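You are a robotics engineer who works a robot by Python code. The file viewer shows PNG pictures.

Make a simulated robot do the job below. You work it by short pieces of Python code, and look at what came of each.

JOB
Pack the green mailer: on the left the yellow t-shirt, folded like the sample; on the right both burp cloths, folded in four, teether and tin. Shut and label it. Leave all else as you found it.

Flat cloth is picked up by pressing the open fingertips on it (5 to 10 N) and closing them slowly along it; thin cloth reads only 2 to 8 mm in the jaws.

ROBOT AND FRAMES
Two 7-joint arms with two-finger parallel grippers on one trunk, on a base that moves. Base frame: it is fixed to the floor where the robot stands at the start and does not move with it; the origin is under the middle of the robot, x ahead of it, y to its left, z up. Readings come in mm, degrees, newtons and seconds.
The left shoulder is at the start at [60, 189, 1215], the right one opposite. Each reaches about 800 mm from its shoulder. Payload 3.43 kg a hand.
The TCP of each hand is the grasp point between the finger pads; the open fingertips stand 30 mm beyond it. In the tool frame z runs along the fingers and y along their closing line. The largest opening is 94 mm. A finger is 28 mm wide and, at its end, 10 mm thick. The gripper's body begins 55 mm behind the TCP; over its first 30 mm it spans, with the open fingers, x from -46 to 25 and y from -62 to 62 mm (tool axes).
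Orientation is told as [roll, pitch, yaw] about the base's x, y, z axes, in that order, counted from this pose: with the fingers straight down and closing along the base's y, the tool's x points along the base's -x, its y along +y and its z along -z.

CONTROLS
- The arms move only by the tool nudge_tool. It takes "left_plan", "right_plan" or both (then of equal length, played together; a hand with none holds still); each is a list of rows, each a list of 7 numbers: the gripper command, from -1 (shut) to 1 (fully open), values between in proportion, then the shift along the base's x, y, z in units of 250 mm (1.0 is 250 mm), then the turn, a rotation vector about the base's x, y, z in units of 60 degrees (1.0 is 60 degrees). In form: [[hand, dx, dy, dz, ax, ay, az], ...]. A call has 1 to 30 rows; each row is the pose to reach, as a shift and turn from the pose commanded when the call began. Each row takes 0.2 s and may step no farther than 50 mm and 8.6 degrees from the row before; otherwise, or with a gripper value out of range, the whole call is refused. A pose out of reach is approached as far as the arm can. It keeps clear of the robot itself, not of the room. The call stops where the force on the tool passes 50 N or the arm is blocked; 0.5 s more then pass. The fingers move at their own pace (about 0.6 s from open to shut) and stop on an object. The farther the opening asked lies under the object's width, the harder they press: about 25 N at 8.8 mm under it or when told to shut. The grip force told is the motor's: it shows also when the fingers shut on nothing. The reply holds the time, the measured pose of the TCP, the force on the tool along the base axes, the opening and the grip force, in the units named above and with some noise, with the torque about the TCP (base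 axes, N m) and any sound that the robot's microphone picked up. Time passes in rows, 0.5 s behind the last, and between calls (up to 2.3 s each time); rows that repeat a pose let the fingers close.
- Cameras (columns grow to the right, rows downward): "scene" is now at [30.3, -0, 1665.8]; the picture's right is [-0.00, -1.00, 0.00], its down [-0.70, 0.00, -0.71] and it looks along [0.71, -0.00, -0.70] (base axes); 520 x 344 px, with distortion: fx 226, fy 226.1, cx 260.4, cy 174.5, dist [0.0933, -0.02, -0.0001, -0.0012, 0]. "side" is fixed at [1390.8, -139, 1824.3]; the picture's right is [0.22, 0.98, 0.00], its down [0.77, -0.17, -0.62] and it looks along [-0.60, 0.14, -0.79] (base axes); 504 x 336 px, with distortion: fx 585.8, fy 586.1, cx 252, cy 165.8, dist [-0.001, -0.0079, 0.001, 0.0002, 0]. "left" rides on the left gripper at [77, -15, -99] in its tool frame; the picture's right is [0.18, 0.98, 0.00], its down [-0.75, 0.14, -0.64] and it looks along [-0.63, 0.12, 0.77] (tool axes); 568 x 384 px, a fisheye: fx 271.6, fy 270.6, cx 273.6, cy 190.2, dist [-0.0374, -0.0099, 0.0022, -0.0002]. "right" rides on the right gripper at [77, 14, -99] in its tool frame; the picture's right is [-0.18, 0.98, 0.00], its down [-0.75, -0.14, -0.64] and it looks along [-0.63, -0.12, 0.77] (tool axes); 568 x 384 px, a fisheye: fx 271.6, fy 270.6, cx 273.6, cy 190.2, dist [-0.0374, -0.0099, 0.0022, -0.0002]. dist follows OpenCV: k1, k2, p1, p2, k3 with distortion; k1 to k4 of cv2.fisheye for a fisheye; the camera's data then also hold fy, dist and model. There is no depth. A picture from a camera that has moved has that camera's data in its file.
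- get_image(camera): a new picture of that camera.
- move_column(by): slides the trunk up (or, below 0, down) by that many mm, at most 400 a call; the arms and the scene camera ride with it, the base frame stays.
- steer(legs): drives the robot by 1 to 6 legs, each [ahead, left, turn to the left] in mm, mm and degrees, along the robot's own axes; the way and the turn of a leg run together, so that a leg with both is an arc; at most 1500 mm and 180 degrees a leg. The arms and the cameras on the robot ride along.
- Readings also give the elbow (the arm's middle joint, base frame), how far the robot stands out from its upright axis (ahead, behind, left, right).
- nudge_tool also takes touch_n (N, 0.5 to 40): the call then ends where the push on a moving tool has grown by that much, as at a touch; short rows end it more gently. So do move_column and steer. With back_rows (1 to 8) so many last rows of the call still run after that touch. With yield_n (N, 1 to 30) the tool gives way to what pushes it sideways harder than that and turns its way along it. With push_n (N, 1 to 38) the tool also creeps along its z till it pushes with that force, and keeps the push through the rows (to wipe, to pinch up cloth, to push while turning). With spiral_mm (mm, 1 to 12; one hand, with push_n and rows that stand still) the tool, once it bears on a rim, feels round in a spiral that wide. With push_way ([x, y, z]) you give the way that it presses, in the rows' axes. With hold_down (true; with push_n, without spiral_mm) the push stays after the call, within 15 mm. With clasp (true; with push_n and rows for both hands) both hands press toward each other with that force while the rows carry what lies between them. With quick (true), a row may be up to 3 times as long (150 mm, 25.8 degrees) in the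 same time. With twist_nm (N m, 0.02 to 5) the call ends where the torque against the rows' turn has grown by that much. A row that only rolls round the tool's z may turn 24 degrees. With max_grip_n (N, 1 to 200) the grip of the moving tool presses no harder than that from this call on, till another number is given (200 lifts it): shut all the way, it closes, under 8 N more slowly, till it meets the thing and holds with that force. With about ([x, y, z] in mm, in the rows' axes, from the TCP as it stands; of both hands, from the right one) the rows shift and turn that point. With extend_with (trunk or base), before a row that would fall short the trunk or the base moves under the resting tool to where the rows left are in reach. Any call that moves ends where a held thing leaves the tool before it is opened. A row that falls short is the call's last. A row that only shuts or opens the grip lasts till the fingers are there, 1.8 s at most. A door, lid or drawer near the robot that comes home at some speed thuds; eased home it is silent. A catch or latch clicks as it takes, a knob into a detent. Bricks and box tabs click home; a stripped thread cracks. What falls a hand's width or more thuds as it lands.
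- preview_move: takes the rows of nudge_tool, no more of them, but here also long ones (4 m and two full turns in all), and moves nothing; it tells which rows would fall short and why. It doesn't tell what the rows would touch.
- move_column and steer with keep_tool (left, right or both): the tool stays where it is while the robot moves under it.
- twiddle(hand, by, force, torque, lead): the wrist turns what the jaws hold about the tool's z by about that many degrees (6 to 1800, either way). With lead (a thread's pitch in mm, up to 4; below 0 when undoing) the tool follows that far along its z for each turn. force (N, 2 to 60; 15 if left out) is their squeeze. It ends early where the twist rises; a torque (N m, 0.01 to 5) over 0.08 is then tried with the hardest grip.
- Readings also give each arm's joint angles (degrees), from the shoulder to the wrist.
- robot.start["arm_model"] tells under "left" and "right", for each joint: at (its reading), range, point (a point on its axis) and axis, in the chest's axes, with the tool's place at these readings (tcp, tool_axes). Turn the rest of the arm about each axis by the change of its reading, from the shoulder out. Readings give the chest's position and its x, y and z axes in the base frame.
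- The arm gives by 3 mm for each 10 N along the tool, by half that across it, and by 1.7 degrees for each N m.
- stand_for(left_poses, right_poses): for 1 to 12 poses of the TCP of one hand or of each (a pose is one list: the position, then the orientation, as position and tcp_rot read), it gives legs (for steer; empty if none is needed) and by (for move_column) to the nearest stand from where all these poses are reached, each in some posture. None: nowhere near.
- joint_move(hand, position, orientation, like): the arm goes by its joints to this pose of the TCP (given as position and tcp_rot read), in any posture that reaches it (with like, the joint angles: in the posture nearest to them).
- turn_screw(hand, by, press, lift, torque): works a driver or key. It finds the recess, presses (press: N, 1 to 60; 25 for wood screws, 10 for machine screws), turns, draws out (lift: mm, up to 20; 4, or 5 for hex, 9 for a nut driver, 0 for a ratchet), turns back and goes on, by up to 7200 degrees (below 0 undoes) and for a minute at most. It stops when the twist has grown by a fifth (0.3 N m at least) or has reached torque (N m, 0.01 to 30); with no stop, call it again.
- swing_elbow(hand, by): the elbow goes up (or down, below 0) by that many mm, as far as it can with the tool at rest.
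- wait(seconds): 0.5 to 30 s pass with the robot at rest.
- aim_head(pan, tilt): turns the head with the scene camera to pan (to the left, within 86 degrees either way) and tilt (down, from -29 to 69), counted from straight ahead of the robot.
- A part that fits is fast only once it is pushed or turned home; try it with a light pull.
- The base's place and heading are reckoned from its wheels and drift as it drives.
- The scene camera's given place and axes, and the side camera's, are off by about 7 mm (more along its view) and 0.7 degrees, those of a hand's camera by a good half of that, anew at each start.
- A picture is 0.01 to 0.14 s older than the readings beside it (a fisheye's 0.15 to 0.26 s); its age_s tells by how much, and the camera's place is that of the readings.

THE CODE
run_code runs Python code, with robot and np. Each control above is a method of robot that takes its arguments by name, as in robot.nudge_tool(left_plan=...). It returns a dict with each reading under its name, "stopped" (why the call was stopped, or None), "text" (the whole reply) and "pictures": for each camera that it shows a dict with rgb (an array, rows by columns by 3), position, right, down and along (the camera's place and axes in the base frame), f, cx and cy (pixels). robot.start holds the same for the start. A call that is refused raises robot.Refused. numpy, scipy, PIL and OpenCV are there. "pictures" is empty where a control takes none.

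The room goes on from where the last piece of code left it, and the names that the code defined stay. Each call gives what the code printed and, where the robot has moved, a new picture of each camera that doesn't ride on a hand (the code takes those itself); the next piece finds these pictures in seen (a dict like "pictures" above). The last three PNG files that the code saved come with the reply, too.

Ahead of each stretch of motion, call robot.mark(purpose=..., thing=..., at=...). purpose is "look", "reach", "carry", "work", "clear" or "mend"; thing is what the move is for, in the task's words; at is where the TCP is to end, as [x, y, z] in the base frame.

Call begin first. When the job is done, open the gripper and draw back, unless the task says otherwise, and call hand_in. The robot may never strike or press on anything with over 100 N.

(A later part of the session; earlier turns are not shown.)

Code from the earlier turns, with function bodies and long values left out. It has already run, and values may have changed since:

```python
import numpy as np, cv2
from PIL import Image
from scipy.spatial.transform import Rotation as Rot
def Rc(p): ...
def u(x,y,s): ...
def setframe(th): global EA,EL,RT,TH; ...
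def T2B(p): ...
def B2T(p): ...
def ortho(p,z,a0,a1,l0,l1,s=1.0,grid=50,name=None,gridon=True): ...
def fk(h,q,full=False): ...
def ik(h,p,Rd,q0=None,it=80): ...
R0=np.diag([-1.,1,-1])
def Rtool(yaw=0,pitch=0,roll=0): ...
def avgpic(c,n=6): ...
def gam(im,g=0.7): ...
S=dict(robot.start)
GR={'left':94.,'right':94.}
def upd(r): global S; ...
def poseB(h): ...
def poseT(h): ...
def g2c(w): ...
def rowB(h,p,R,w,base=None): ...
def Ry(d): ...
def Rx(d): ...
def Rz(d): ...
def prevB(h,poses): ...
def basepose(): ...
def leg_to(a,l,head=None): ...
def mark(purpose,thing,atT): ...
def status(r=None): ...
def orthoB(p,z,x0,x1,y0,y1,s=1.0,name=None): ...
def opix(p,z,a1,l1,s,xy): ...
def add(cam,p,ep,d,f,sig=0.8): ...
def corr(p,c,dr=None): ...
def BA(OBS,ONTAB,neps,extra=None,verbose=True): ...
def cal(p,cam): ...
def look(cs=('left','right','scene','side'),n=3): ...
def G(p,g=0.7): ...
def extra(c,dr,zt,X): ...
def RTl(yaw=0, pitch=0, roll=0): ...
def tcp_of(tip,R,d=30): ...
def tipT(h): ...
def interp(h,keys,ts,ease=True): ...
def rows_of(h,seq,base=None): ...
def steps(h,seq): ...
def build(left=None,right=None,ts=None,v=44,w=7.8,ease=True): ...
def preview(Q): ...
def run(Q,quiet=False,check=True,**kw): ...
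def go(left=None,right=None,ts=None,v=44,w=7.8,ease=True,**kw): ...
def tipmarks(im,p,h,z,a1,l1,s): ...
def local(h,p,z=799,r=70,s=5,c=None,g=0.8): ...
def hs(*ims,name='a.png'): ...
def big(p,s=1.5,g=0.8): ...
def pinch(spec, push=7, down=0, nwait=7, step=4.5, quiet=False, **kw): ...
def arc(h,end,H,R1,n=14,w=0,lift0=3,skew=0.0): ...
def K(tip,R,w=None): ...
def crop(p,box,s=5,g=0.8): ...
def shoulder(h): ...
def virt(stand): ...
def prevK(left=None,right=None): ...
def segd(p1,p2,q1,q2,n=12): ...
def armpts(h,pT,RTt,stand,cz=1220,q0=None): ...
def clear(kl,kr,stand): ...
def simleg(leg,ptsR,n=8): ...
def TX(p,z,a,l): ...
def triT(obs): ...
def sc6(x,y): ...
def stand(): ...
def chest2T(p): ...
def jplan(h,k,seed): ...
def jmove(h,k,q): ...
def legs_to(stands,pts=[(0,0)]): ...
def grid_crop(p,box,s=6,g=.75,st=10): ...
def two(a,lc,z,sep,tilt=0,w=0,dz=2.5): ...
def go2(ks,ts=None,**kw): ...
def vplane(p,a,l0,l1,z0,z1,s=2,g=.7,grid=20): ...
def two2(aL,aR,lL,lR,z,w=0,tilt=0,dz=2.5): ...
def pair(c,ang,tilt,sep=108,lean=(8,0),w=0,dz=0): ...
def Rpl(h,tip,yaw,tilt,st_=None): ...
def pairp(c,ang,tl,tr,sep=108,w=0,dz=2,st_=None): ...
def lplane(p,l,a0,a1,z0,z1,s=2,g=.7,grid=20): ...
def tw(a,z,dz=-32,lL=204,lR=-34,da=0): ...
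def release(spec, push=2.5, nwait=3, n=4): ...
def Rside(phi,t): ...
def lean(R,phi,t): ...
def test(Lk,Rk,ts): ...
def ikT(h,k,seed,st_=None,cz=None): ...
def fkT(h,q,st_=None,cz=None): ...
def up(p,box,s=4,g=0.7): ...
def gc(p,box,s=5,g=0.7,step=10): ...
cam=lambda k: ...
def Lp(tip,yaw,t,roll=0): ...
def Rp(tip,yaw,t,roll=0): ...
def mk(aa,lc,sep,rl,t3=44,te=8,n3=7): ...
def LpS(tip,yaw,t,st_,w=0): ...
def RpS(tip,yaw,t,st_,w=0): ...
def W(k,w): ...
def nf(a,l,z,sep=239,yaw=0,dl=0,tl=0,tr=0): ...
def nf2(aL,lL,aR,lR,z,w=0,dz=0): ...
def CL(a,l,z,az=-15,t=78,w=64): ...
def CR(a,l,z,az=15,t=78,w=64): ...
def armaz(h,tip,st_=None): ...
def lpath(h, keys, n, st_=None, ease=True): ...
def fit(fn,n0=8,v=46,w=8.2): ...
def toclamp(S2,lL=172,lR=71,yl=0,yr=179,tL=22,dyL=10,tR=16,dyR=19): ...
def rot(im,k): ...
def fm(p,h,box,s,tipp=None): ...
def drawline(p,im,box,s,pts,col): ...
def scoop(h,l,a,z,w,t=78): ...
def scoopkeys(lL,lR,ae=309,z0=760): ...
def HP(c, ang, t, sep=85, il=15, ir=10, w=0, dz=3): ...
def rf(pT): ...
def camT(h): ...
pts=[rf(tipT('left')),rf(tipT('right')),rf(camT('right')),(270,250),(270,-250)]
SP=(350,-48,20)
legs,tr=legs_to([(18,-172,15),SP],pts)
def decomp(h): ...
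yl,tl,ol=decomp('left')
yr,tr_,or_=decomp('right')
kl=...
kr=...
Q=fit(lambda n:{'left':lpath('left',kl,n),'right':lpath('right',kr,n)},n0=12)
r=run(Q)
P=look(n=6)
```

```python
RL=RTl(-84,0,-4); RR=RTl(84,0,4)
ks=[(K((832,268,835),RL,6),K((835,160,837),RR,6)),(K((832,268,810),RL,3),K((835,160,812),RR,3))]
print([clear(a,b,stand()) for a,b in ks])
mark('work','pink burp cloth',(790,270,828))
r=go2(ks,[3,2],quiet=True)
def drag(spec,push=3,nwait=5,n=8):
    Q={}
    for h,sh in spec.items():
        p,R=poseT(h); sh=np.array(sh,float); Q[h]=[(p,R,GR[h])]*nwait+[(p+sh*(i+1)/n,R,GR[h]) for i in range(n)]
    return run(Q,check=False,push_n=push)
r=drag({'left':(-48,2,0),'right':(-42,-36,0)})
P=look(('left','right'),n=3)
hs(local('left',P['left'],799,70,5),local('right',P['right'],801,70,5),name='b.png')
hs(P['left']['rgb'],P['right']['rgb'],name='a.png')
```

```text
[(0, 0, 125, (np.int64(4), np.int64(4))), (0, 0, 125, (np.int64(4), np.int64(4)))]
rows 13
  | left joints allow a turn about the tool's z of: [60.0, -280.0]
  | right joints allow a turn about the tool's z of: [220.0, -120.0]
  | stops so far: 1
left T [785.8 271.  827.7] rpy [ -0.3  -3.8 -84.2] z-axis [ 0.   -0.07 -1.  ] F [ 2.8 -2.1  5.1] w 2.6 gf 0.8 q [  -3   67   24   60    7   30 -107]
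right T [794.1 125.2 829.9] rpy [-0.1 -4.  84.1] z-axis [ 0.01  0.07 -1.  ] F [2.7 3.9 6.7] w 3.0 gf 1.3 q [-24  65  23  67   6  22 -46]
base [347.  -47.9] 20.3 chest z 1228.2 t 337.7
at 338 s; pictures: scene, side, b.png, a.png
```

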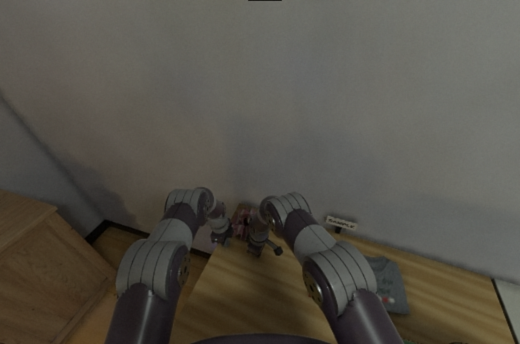

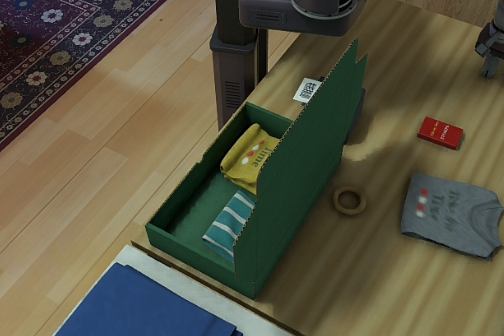

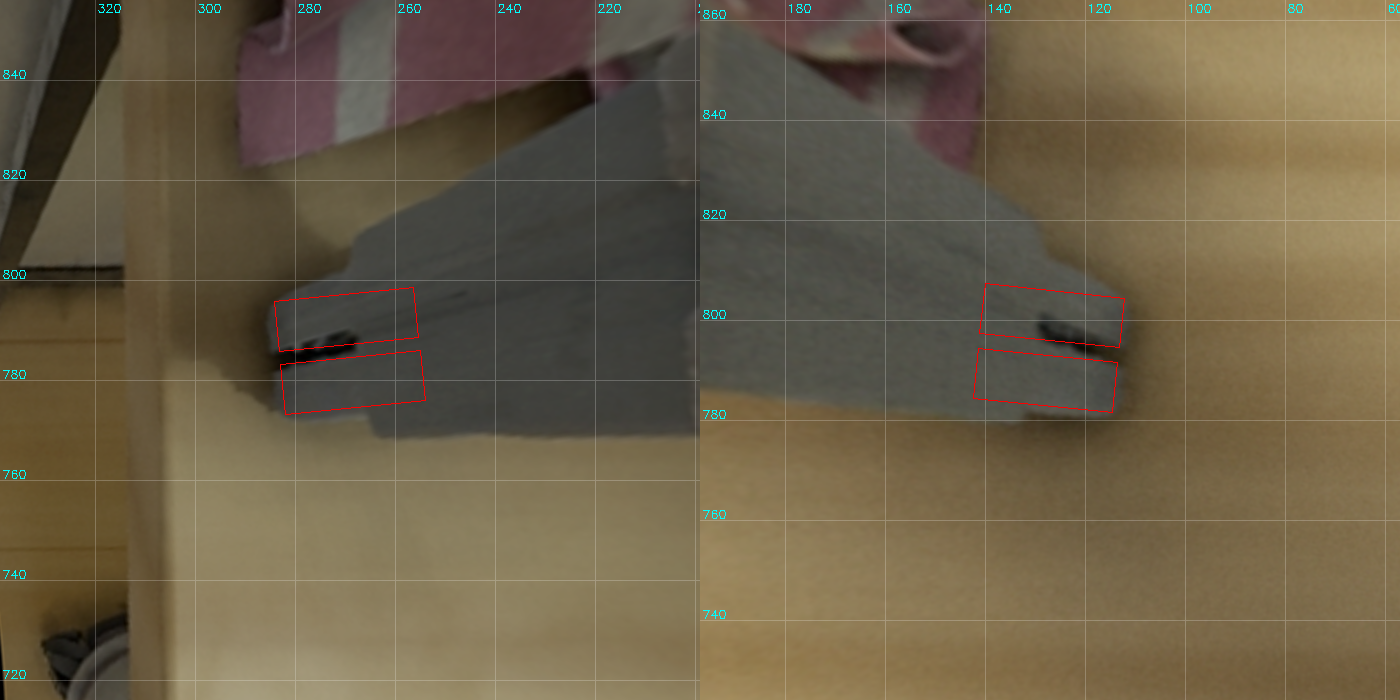

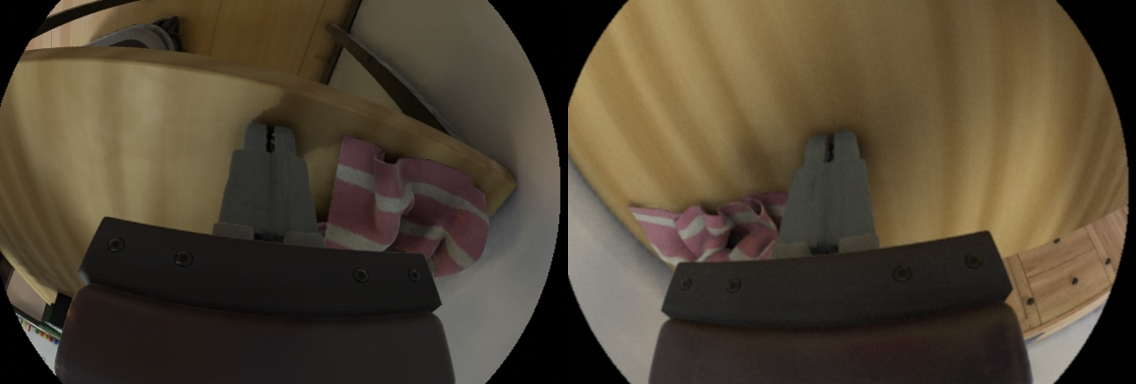

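```python
RL=Rx(-5)@RTl(-78); RR=Rx(5)@RTl(79)
ks=[(K((800,271,818),RL,3),K((805,135,820),RR,3)),(K((834,272,822),RL,3),K((836,157,824),RR,3)),(K((837,272,807),RL,3),K((839,158,809),RR,3))]
print([clear(a,b,stand())[2] for a,b in ks])
mark('mend','pink burp cloth',(852,275,828))
r=go2(ks,[2,3,2],quiet=True)
Q={}
for h,az in (('left',12),('right',-11)):
    p,R=poseT(h); d=Rz(az)@[1,0,0]; Q[h]=[(p,R,3)]*4+[(p+d*(w-3)/2,R,w) for w in (8,13,18,23,28,33,33)]
r=run(Q,check=False,push_n=7)
P=look(('left','right'),n=3)
hs(local('left',P['left'],799,70,5),local('right',P['right'],801,70,5),name='b.png')
hs(P['left']['rgb'],P['right']['rgb'],name='a.png')
```

```text
[157, 136, 135]
rows 11
  | left joints allow a turn about the tool's z of: [70.0, -270.0]
  | right joints allow a turn about the tool's z of: [210.0, -130.0]
  | stops so far: 1
left T [850.7 277.3 829.3] rpy [ -1.3  -4.8 -77.6] z-axis [-0.   -0.09 -1.  ] F [-1.9 -0.5  6.2] w 32.8 gf 0.1 q [ -4  84  10  40   6  48 -98]
right T [851.6 152.1 831.9] rpy [ 0.9 -4.7 78.6] z-axis [ 0.    0.08 -1.  ] F [-1.8  0.4  6.7] w 32.8 gf 0.1 q [-22  78  13  50   6  36 -42]
base [346.9 -47.9] 20.3 chest z 1227.9 t 341.9
at 342 s; pictures: scene, side, b.png, a.png
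```

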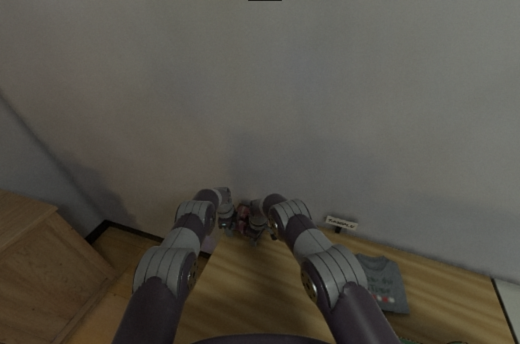

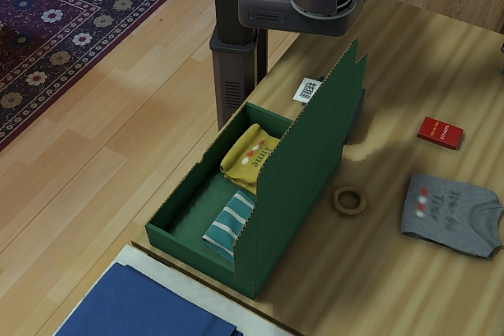

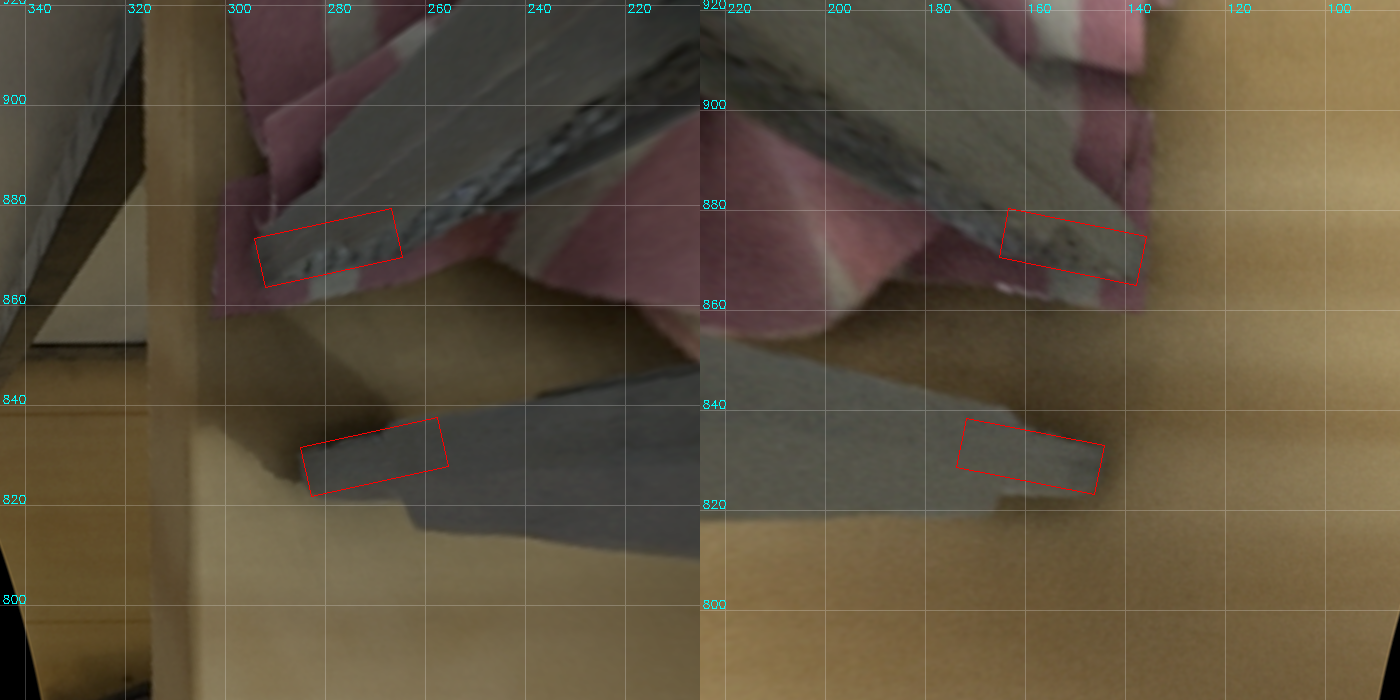

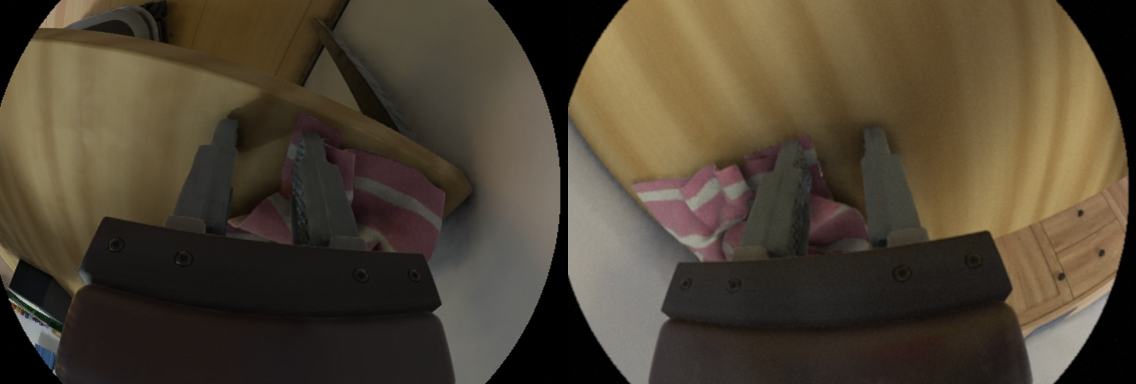

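```python
mark('mend','pink burp cloth',(780,262,828))
r=drag({'left':(-72,-15,0),'right':(-72,-22,0)},push=6,nwait=1,n=12)
P=look(('left','right'),n=3)
hs(local('left',P['left'],799,80,4.5,c=tipT('left')+[25,0,0]),local('right',P['right'],801,80,4.5,c=tipT('right')+[25,0,0]),name='b.png')
hs(P['left']['rgb'],P['right']['rgb'],name='a.png')
```

```text
rows 13
  | left joints allow a turn about the tool's z of: [70.0, -270.0]
  | right joints allow a turn about the tool's z of: [210.0, -130.0]
  | stops so far: 1
left T [779.6 262.1 829.8] rpy [ -1.   -4.7 -77.6] z-axis [ 0.   -0.08 -1.  ] F [1.4 1.  6.5] w 33.3 gf 1.2 q [  -4   65   25   62   10   29 -102]
right T [780.  130.1 831.7] rpy [ 0.6 -4.8 78.7] z-axis [ 0.01  0.08 -1.  ] F [1.1 1.2 6.9] w 33.3 gf 0.8 q [-26  64  24  68   9  20 -42]
base [346.9 -47.9] 20.3 chest z 1227.9 t 345.1
at 345 s; pictures: scene, side, b.png, a.png
```

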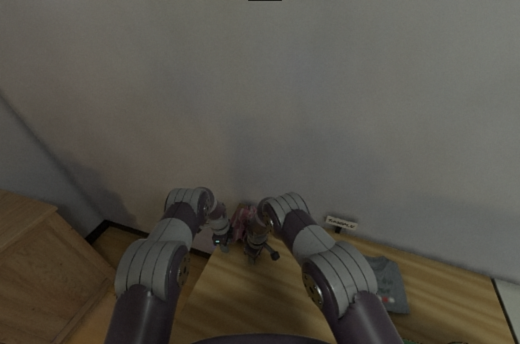

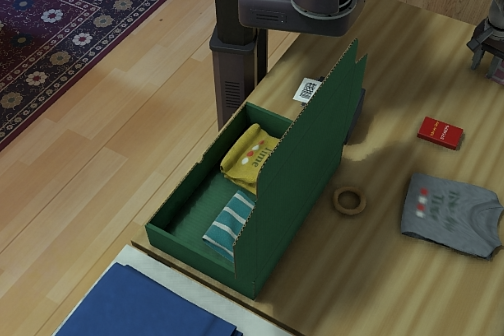

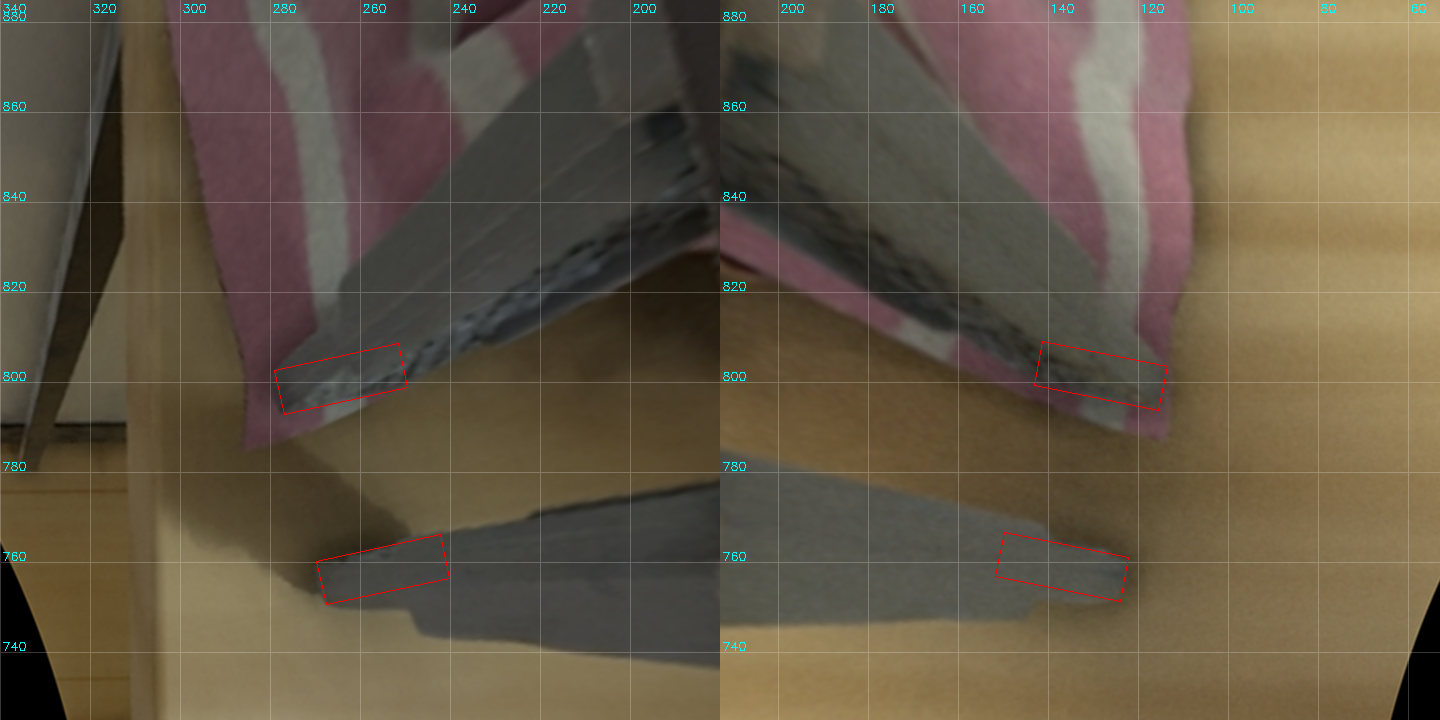

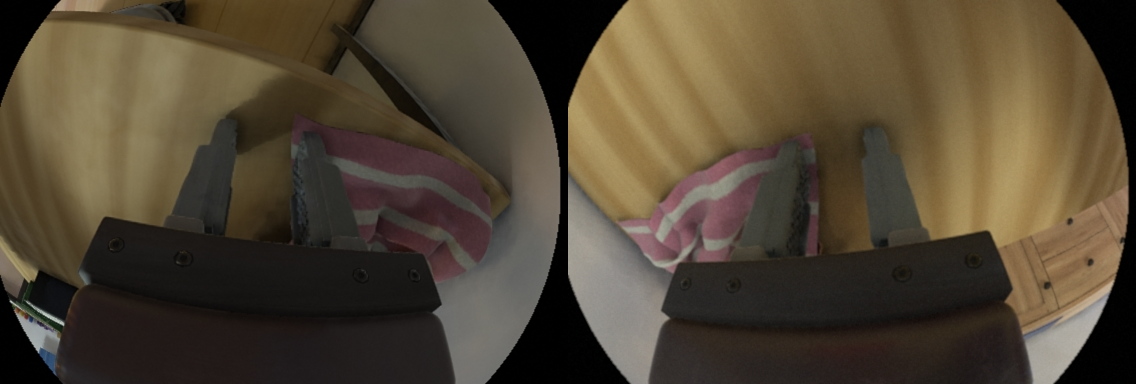

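```python
mark('reach','pink burp cloth',(819,274,828))
ks=[(K((782,261,811),Rx(-4)@RTl(-78),33),K((782,132,813),Rx(4)@RTl(79),33)),(K((812,272,814),RTl(-78),31),K((813,128,816),RTl(80),31)),(K((819.5,274,807),RTl(-78),31),K((820.7,126,809),RTl(80),31))]
r=go2(ks,[2,2,2],quiet=True)
GR['left']=GR['right']=31
r=pinch({'left':((0,0,0),None),'right':((0,0,0),None)},push=8,nwait=6,step=3.8)
P=look(('left','right'),2)
hs(local('left',P['left'],799,60,5),local('right',P['right'],801,60,5),name='c.png')
print(tipT('left'),tipT('right'))
```

```text
rows 16
  | left joints allow a turn about the tool's z of: [80.0, -260.0]
  | right joints allow a turn about the tool's z of: [210.0, -130.0]
  | stops so far: 1
left T [818.8 274.  828.3] rpy [ -0.1  -0.1 -78.1] z-axis [-0. -0. -1.] F [-0.2 -0.2  7.7] w 7.2 gf 3.0 q [ -6  73  19  52   0  36 -93]
right T [820.9 125.5 830.8] rpy [ 0.3  0.  80.4] z-axis [-0.01  0.   -1.  ] F [0.4 0.3 8.2] w 2.9 gf 21.7 q [-23  71  18  59   0  32 -38]
base [346.9 -47.9] 20.3 chest z 1227.8 t 355.2
[818.72267527 273.95587815 798.30009139] [820.70973591 125.56540757 800.80041123]
at 355 s; pictures: scene, side, c.png
```

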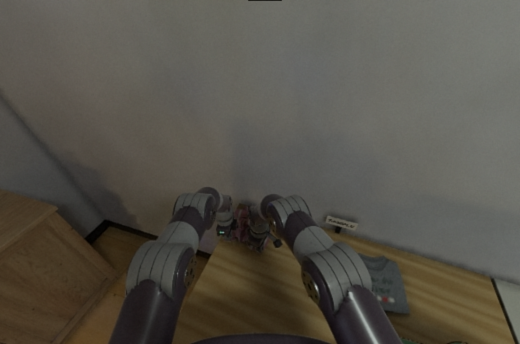

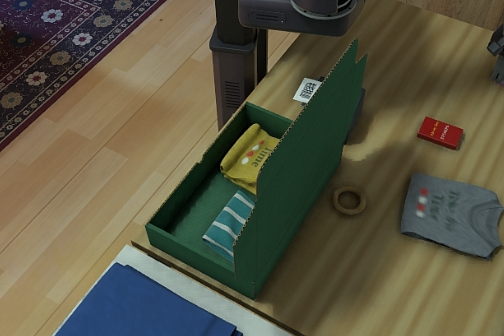

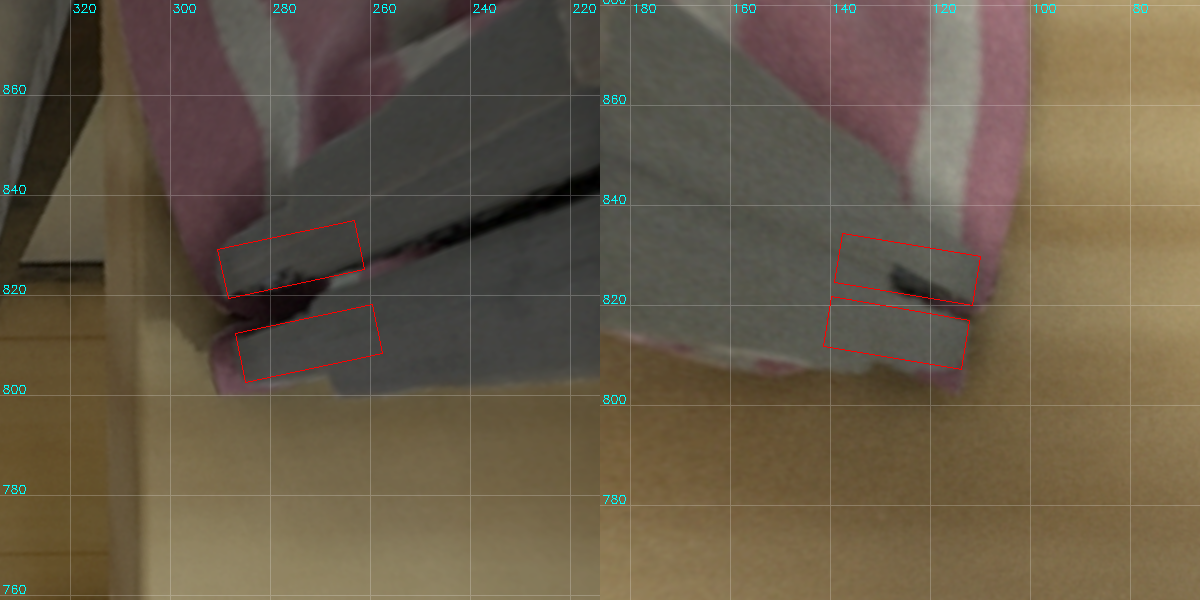

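```python
def PP(c,ang,sep,yl=0,yr=0,tl=0,tr=0):
    M=Rz(ang); c=np.array(c,float); a=c+M@[0,sep/2,0]; b=c+M@[0,-sep/2,2]
    return K(a,Rpl('left',a,ang-90+yl,-tl),0),K(b,Rpl('right',b,ang+89+yr,-tr),0)
ks=[PP((812,192,850),0,170,9,-7),PP((795,165,950),3,212,3,-2,2,2)]
mark('work','pink burp cloth',ks[-1][0][0])
r=go2(ks,[4,4],quiet=True)
print(S['left_grip_width'],S['right_grip_width'],S['left_force'],S['right_force'])
P=look(('scene','left','right'),1)
hs(P['left']['rgb'],P['right']['rgb'],name='a.png')
Image.fromarray(gc(P['scene'],(190,170,320,280),7,0.6,1000)).save('b.png')
```

```text
1.8 2.3 [-0.2, -0.1, -0.3] [-0.1, -0.2, -0.2]
at 358 s; pictures: scene, side, a.png, b.png
```

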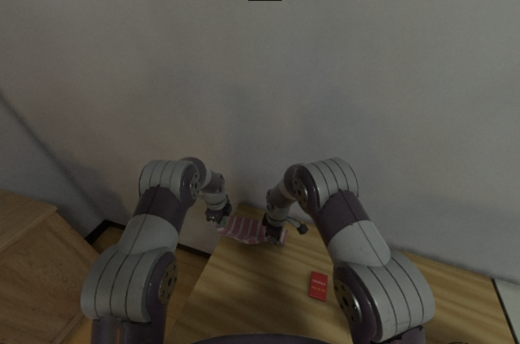

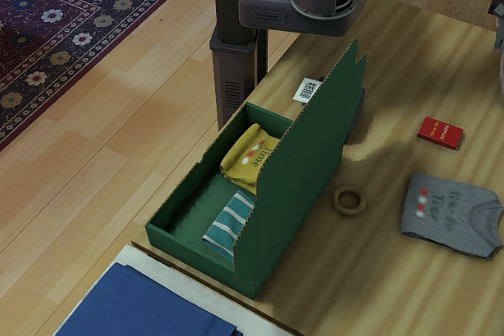

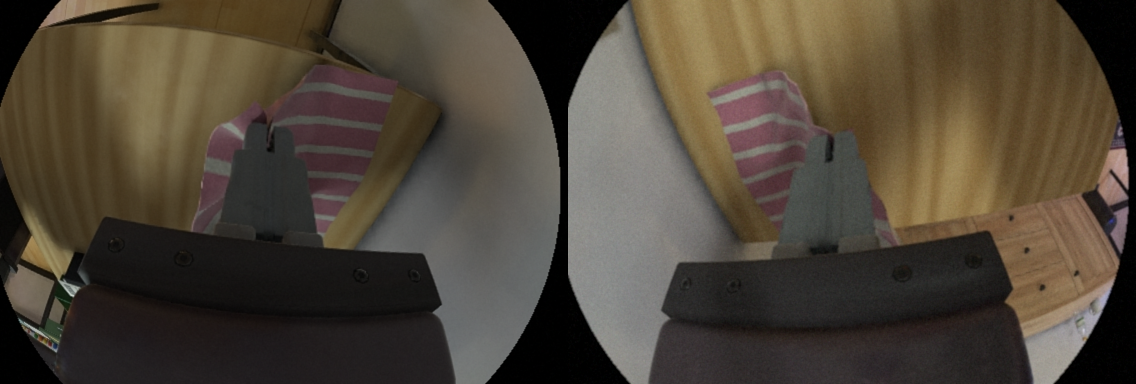

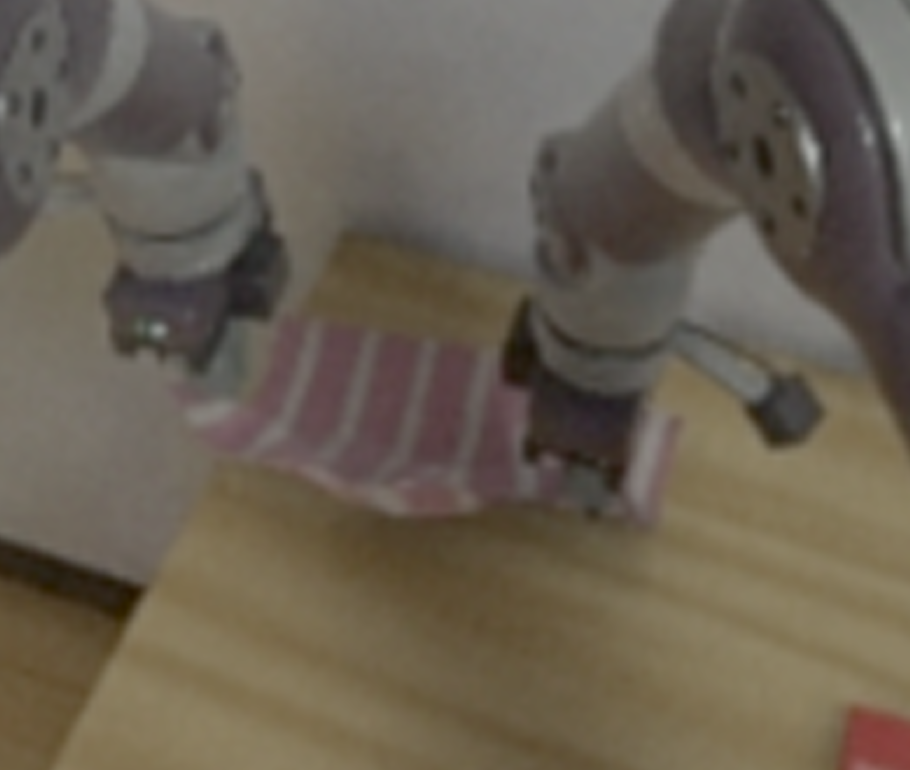

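```python
S1=(20,-100,30); f=virt(S1)
eL,eR=[f(k) for k in (K((293,-10,1070),RTl(0),0),K((532,-10,1072),RTl(179),0))]
cE=(eL[0]+eR[0])/2-[0,0,31]; angE=90+stand()[2]-30; print(cE,angE)
ks=[PP((775,115,1035),18,232,0,0,3,3),PP((755,35,1068),52,237,0,0,2,4),PP(cE,angE,239,0,0,0,5)]
Q=build([k[0] for k in ks],[k[1] for k in ks],[3,4,4]); print(len(Q['left']),preview(Q)[:360],[clear(a,b,stand())[2] for a,b in ks])
mark('work','pink burp cloth',ks[-1][0][0])
r=run(Q)
if r:
  legs,tr=legs_to([(135,-126,20.3),S1],[rf(tipT('left')),rf(tipT('right')),rf(camT('right')),(270,250)]); print(np.round(legs,1)); print(np.round(tr).reshape(len(tr),-1))
  P=look(n=1)
  hs(P['left']['rgb'],P['right']['rgb'],name='a.png')
```

```text
[ 748.96280004  -25.34946725 1070.        ] 80.3
14 every row is in reach [234, 225, 176]
rows 14
  | left joints allow a turn about the tool's z of: [190.0, -150.0]
  | right joints allow a turn about the tool's z of: [320.0, -20.0]
  | stops so far: 1
left T [ 631.3   -6.  1100.2] rpy [-0.1  0.3 -9.4] z-axis [-0.01 -0.   -1.  ] F [-0.1  0.4 -0.3] w 1.8 gf 20.0 q [-48   6  28 107   0  38  19]
right T [ 864.3  -47.4 1100.8] rpy [ -2.8   4.  169.3] z-axis [ 0.08  0.04 -1.  ] F [ 0.   0.  -0.1] w 2.3 gf 20.8 q [  -2   22   20   93    0   40 -148]
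base [346.9 -47.9] 20.3 chest z 1227.9 t 361.8
[[-225.8    0.3    0. ]
 [ -93.2   72.5    9.7]]
[[ 631.   -6.  867.  -46.  930.  -79.  513.  280.]
 [ 578.  -26.  814.  -66.  877.  -98.  460.  261.]
 [ 525.  -45.  761.  -85.  824. -118.  407.  241.]
 [ 472.  -65.  708. -105.  771. -137.  354.  222.]
 [ 419.  -84.  655. -124.  718. -157.  301.  202.]
 [ 419.  -84.  655. -124.  718. -157.  301.  202.]
 [ 389.  -64.  626.  -94.  690. -124.  259.  217.]
 [ 358.  -45.  596.  -65.  661.  -92.  216.  230.]
 [ 326.  -27.  565.  -37.  631.  -62.  173.  242.]
 [ 293.  -11.  532.  -11.  600.  -32.  129.  252.]]
at 363 s; pictures: scene, side, a.png
```

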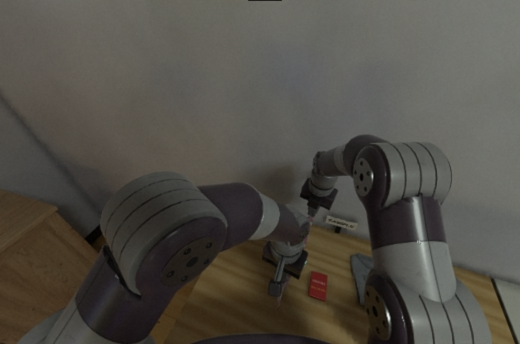

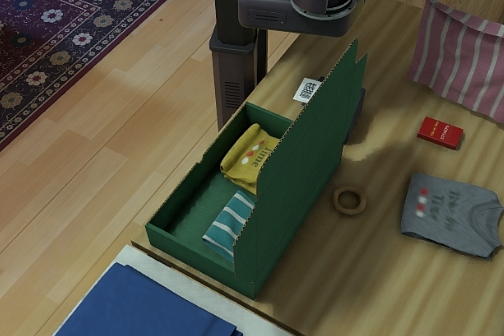

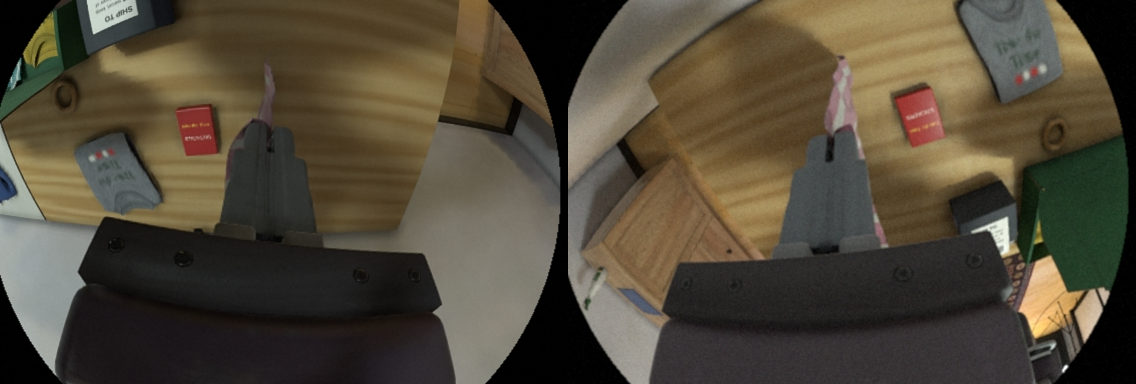

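```python
legs,tr=legs_to([(135,-120,22),S1],[rf(tipT('left')),rf(tipT('right'))])
mark('carry','pink burp cloth',(293,-10,1100))
r=upd(robot.steer(legs=legs)); status(r)
P=look(n=3)
hs(P['left']['rgb'],P['right']['rgb'],name='a.png')
hs(ortho(G(P['left'],0.7),798,260,380,-200,320,1.7,grid=20),ortho(G(P['scene'],0.7),798,260,380,-200,320,1.7,grid=20),name='c.png')
hs(gc(P['side'],(290,0,420,100),7),gc(P['left'],(235,35,315,145),7),name='b.png')
```

```text
| stops so far: 1
left T [ 286.1  -11.3 1100.1] rpy [-0.1  0.3  0.4] z-axis [-0.01 -0.   -1.  ] F [ 0.   0.1 -0.1] w 1.8 gf 20.0 q [-48   6  28 107   0  38  18]
right T [ 523.   -12.8 1100.6] rpy [ -2.8   3.9 179. ] z-axis [ 0.07  0.05 -1.  ] F [-0.1  0.2 -0.1] w 2.3 gf 20.7 q [  -2   22   20   93    0   41 -148]
base [   9.9 -103.2] 29.7 chest z 1227.8 t 366.4
at 370 s; pictures: scene, side, a.png, c.png, b.png
```

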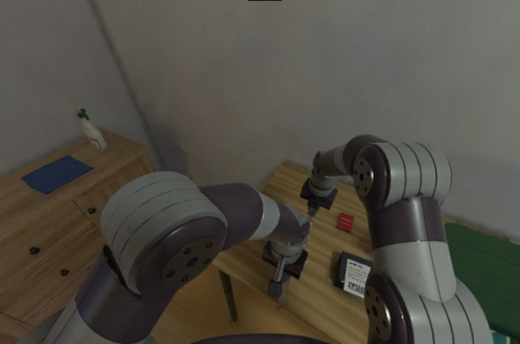

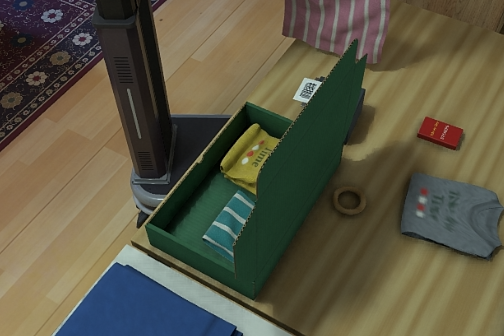

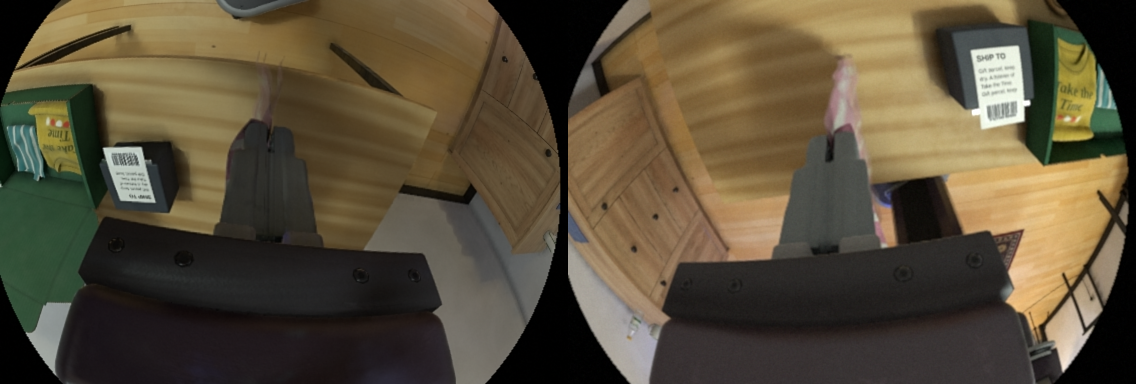

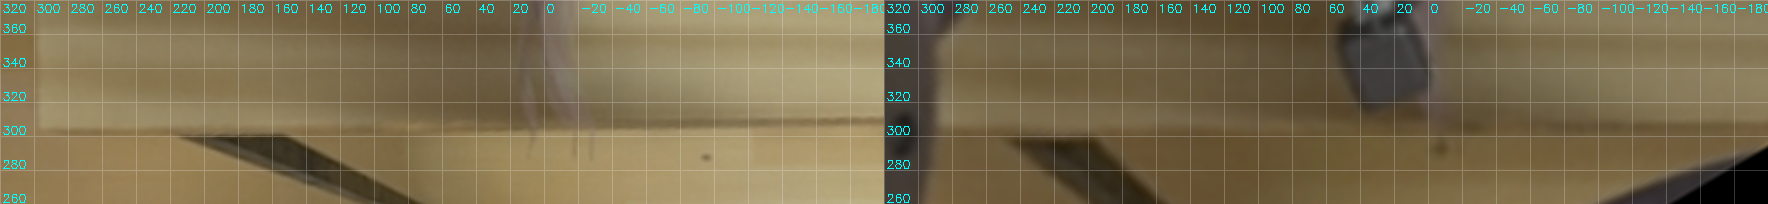

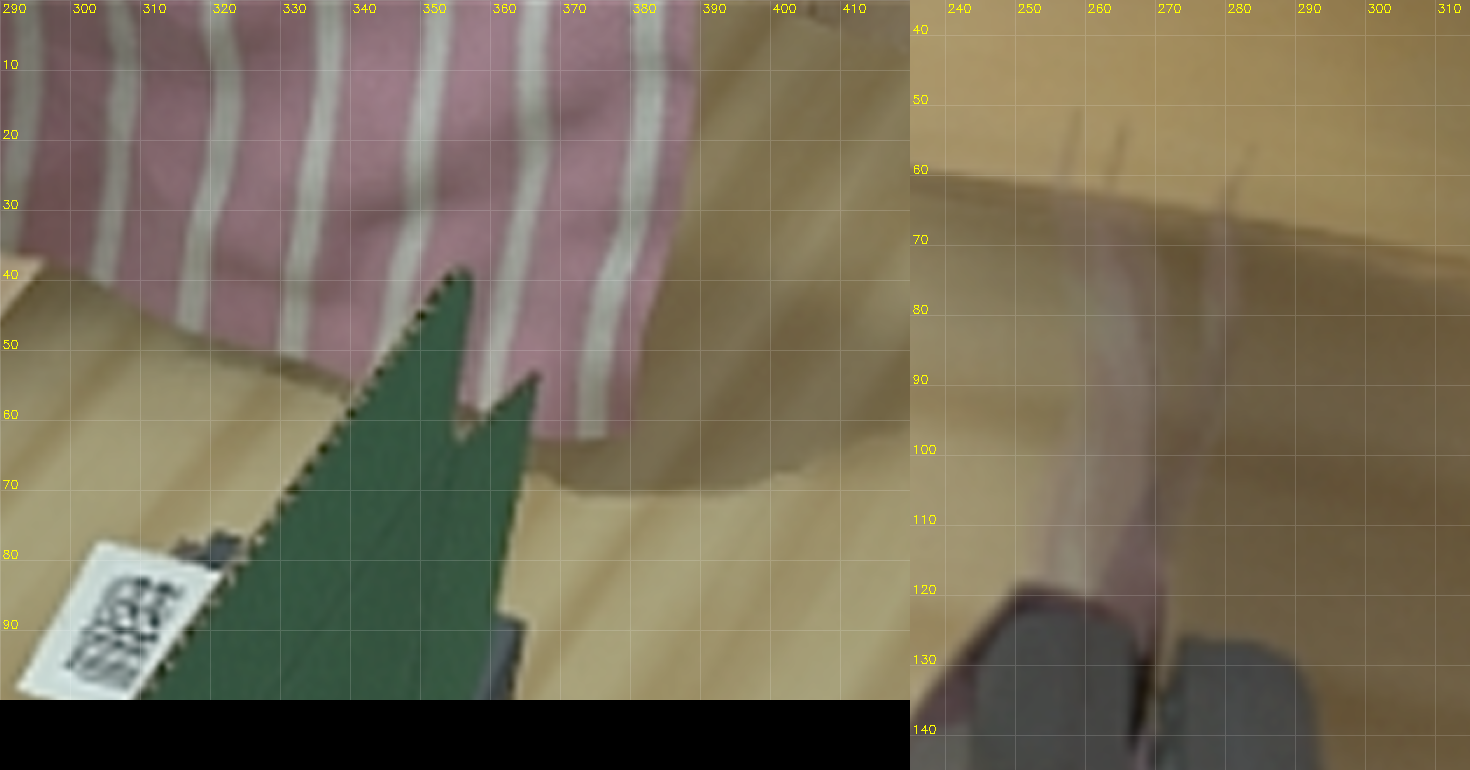

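```python
ks=[nf(287,-4,1037,240,tr=4),nf(287,36,1022,240,tr=4),nf(287,88,963,240,tr=3),nf(287,140,904,240,tr=3)]
Q=build([k[0] for k in ks],[k[1] for k in ks],[3,3,4,5]); print(len(Q['left']),preview(Q)[:360],[clear(a,b,stand())[2] for a,b in ks])
mark('work','pink burp cloth',ks[-1][1][0])
r=run(Q)
if r:
  P=look(n=2)
  hs(P['left']['rgb'],P['right']['rgb'],name='a.png')
  hs(*[ortho(G(P[c],0.7),799,240,600,-50,190,2.5,grid=20) for c in ('side','left','right')],name='b.png')
```

```text
15 every row is in reach [185, 189, 193, 191]
rows 15
  | left joints allow a turn about the tool's z of: [160.0, -180.0]
  | right joints allow a turn about the tool's z of: [300.0, -40.0]
  | stops so far: 1
left T [286.2 141.  933.9] rpy [ 0.2  0.  -0.2] z-axis [ 0.  0. -1.] F [-0.3  0.  -0.1] w 1.8 gf 20.2 q [-21  26  42 101  -1  11  -7]
right T [524.4 139.5 936.3] rpy [ -2.3   2.4 178.8] z-axis [ 0.04  0.04 -1.  ] F [-0.1 -0.1  0.1] w 2.3 gf 20.8 q [ -16   60   16   61    0   40 -133]
base [  10.  -103.2] 29.7 chest z 1227.9 t 373.7
at 374 s; pictures: scene, side, a.png, b.png
```

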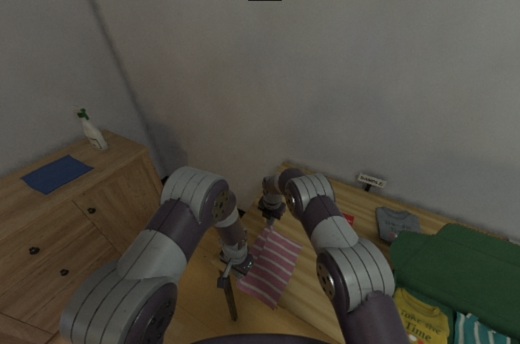

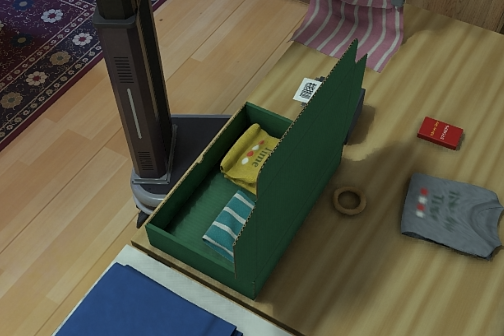

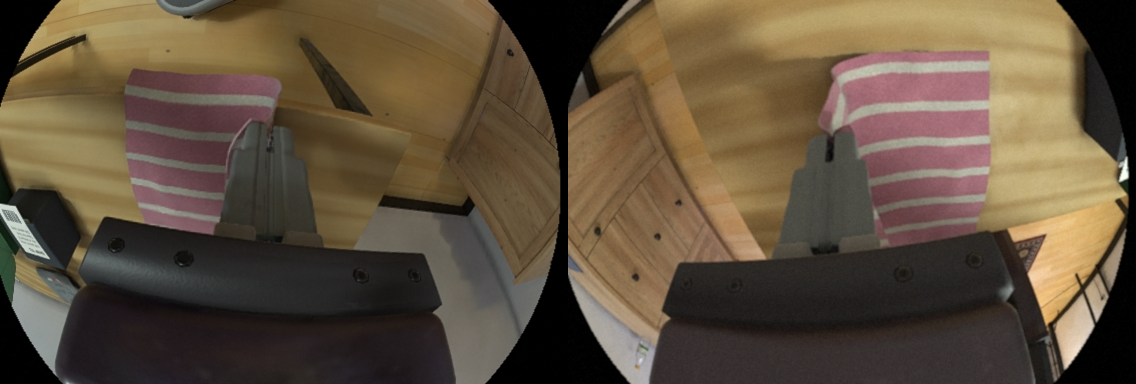

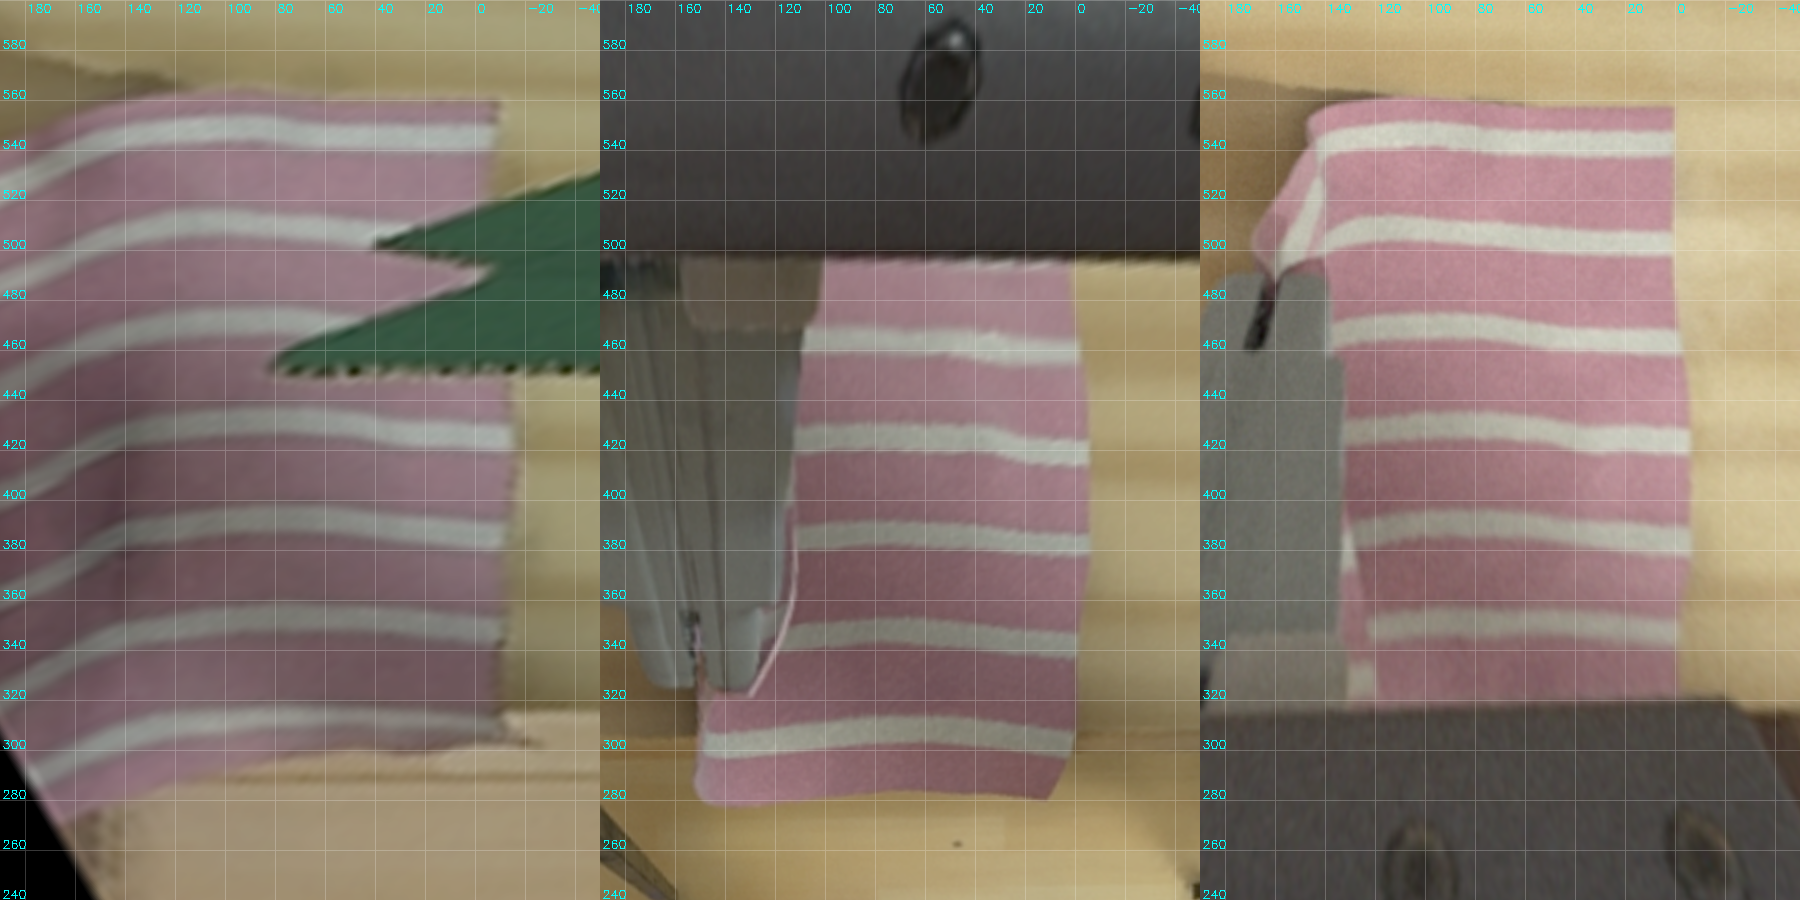

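```python
ks=[nf2(290,96,529,96,866),nf2(293,52,533,52,828),nf2(293,24,533,24,809),nf2(293,29,533,29,804,0,-1),nf2(293,29,533,29,804,32,-1),nf2(293,29,533,29,826,36)]
Q=build([k[0] for k in ks],[k[1] for k in ks],[3,3,3,2,4,2]); print(len(Q['left']),preview(Q)[:360])
mark('work','pink burp cloth',ks[3][1][0])
r=run(Q)
if r:
  P=look(n=2)
  hs(P['left']['rgb'],P['right']['rgb'],name='a.png')
  hs(*[ortho(G(P[c],0.7),799,240,600,-50,190,2.5,grid=20) for c in ('side','left','right')],name='b.png')
```

```text
17 every row is in reach
rows 17
  | left joints allow a turn about the tool's z of: [180.0, -320.0]
  | right joints allow a turn about the tool's z of: [310.0, -20.0]
  | stops so far: 1
left T [292.8  28.  856.9] rpy [-0.1  0.1  0.3] z-axis [-0. -0. -1.] F [0.  0.3 0. ] w 35.6 gf 0.0 q [-41  41  44  90   1   6  10]
right T [533.4  28.6 855.5] rpy [-1.000e-01 -2.000e-01  1.792e+02] z-axis [-0.  0. -1.] F [ 0.1 -0.4  0.2] w 35.9 gf 0.1 q [  -5   61   24   67    0   28 -144]
base [  10.  -103.2] 29.7 chest z 1227.7 t 378.8
at 379 s; pictures: scene, side, a.png, b.png
```

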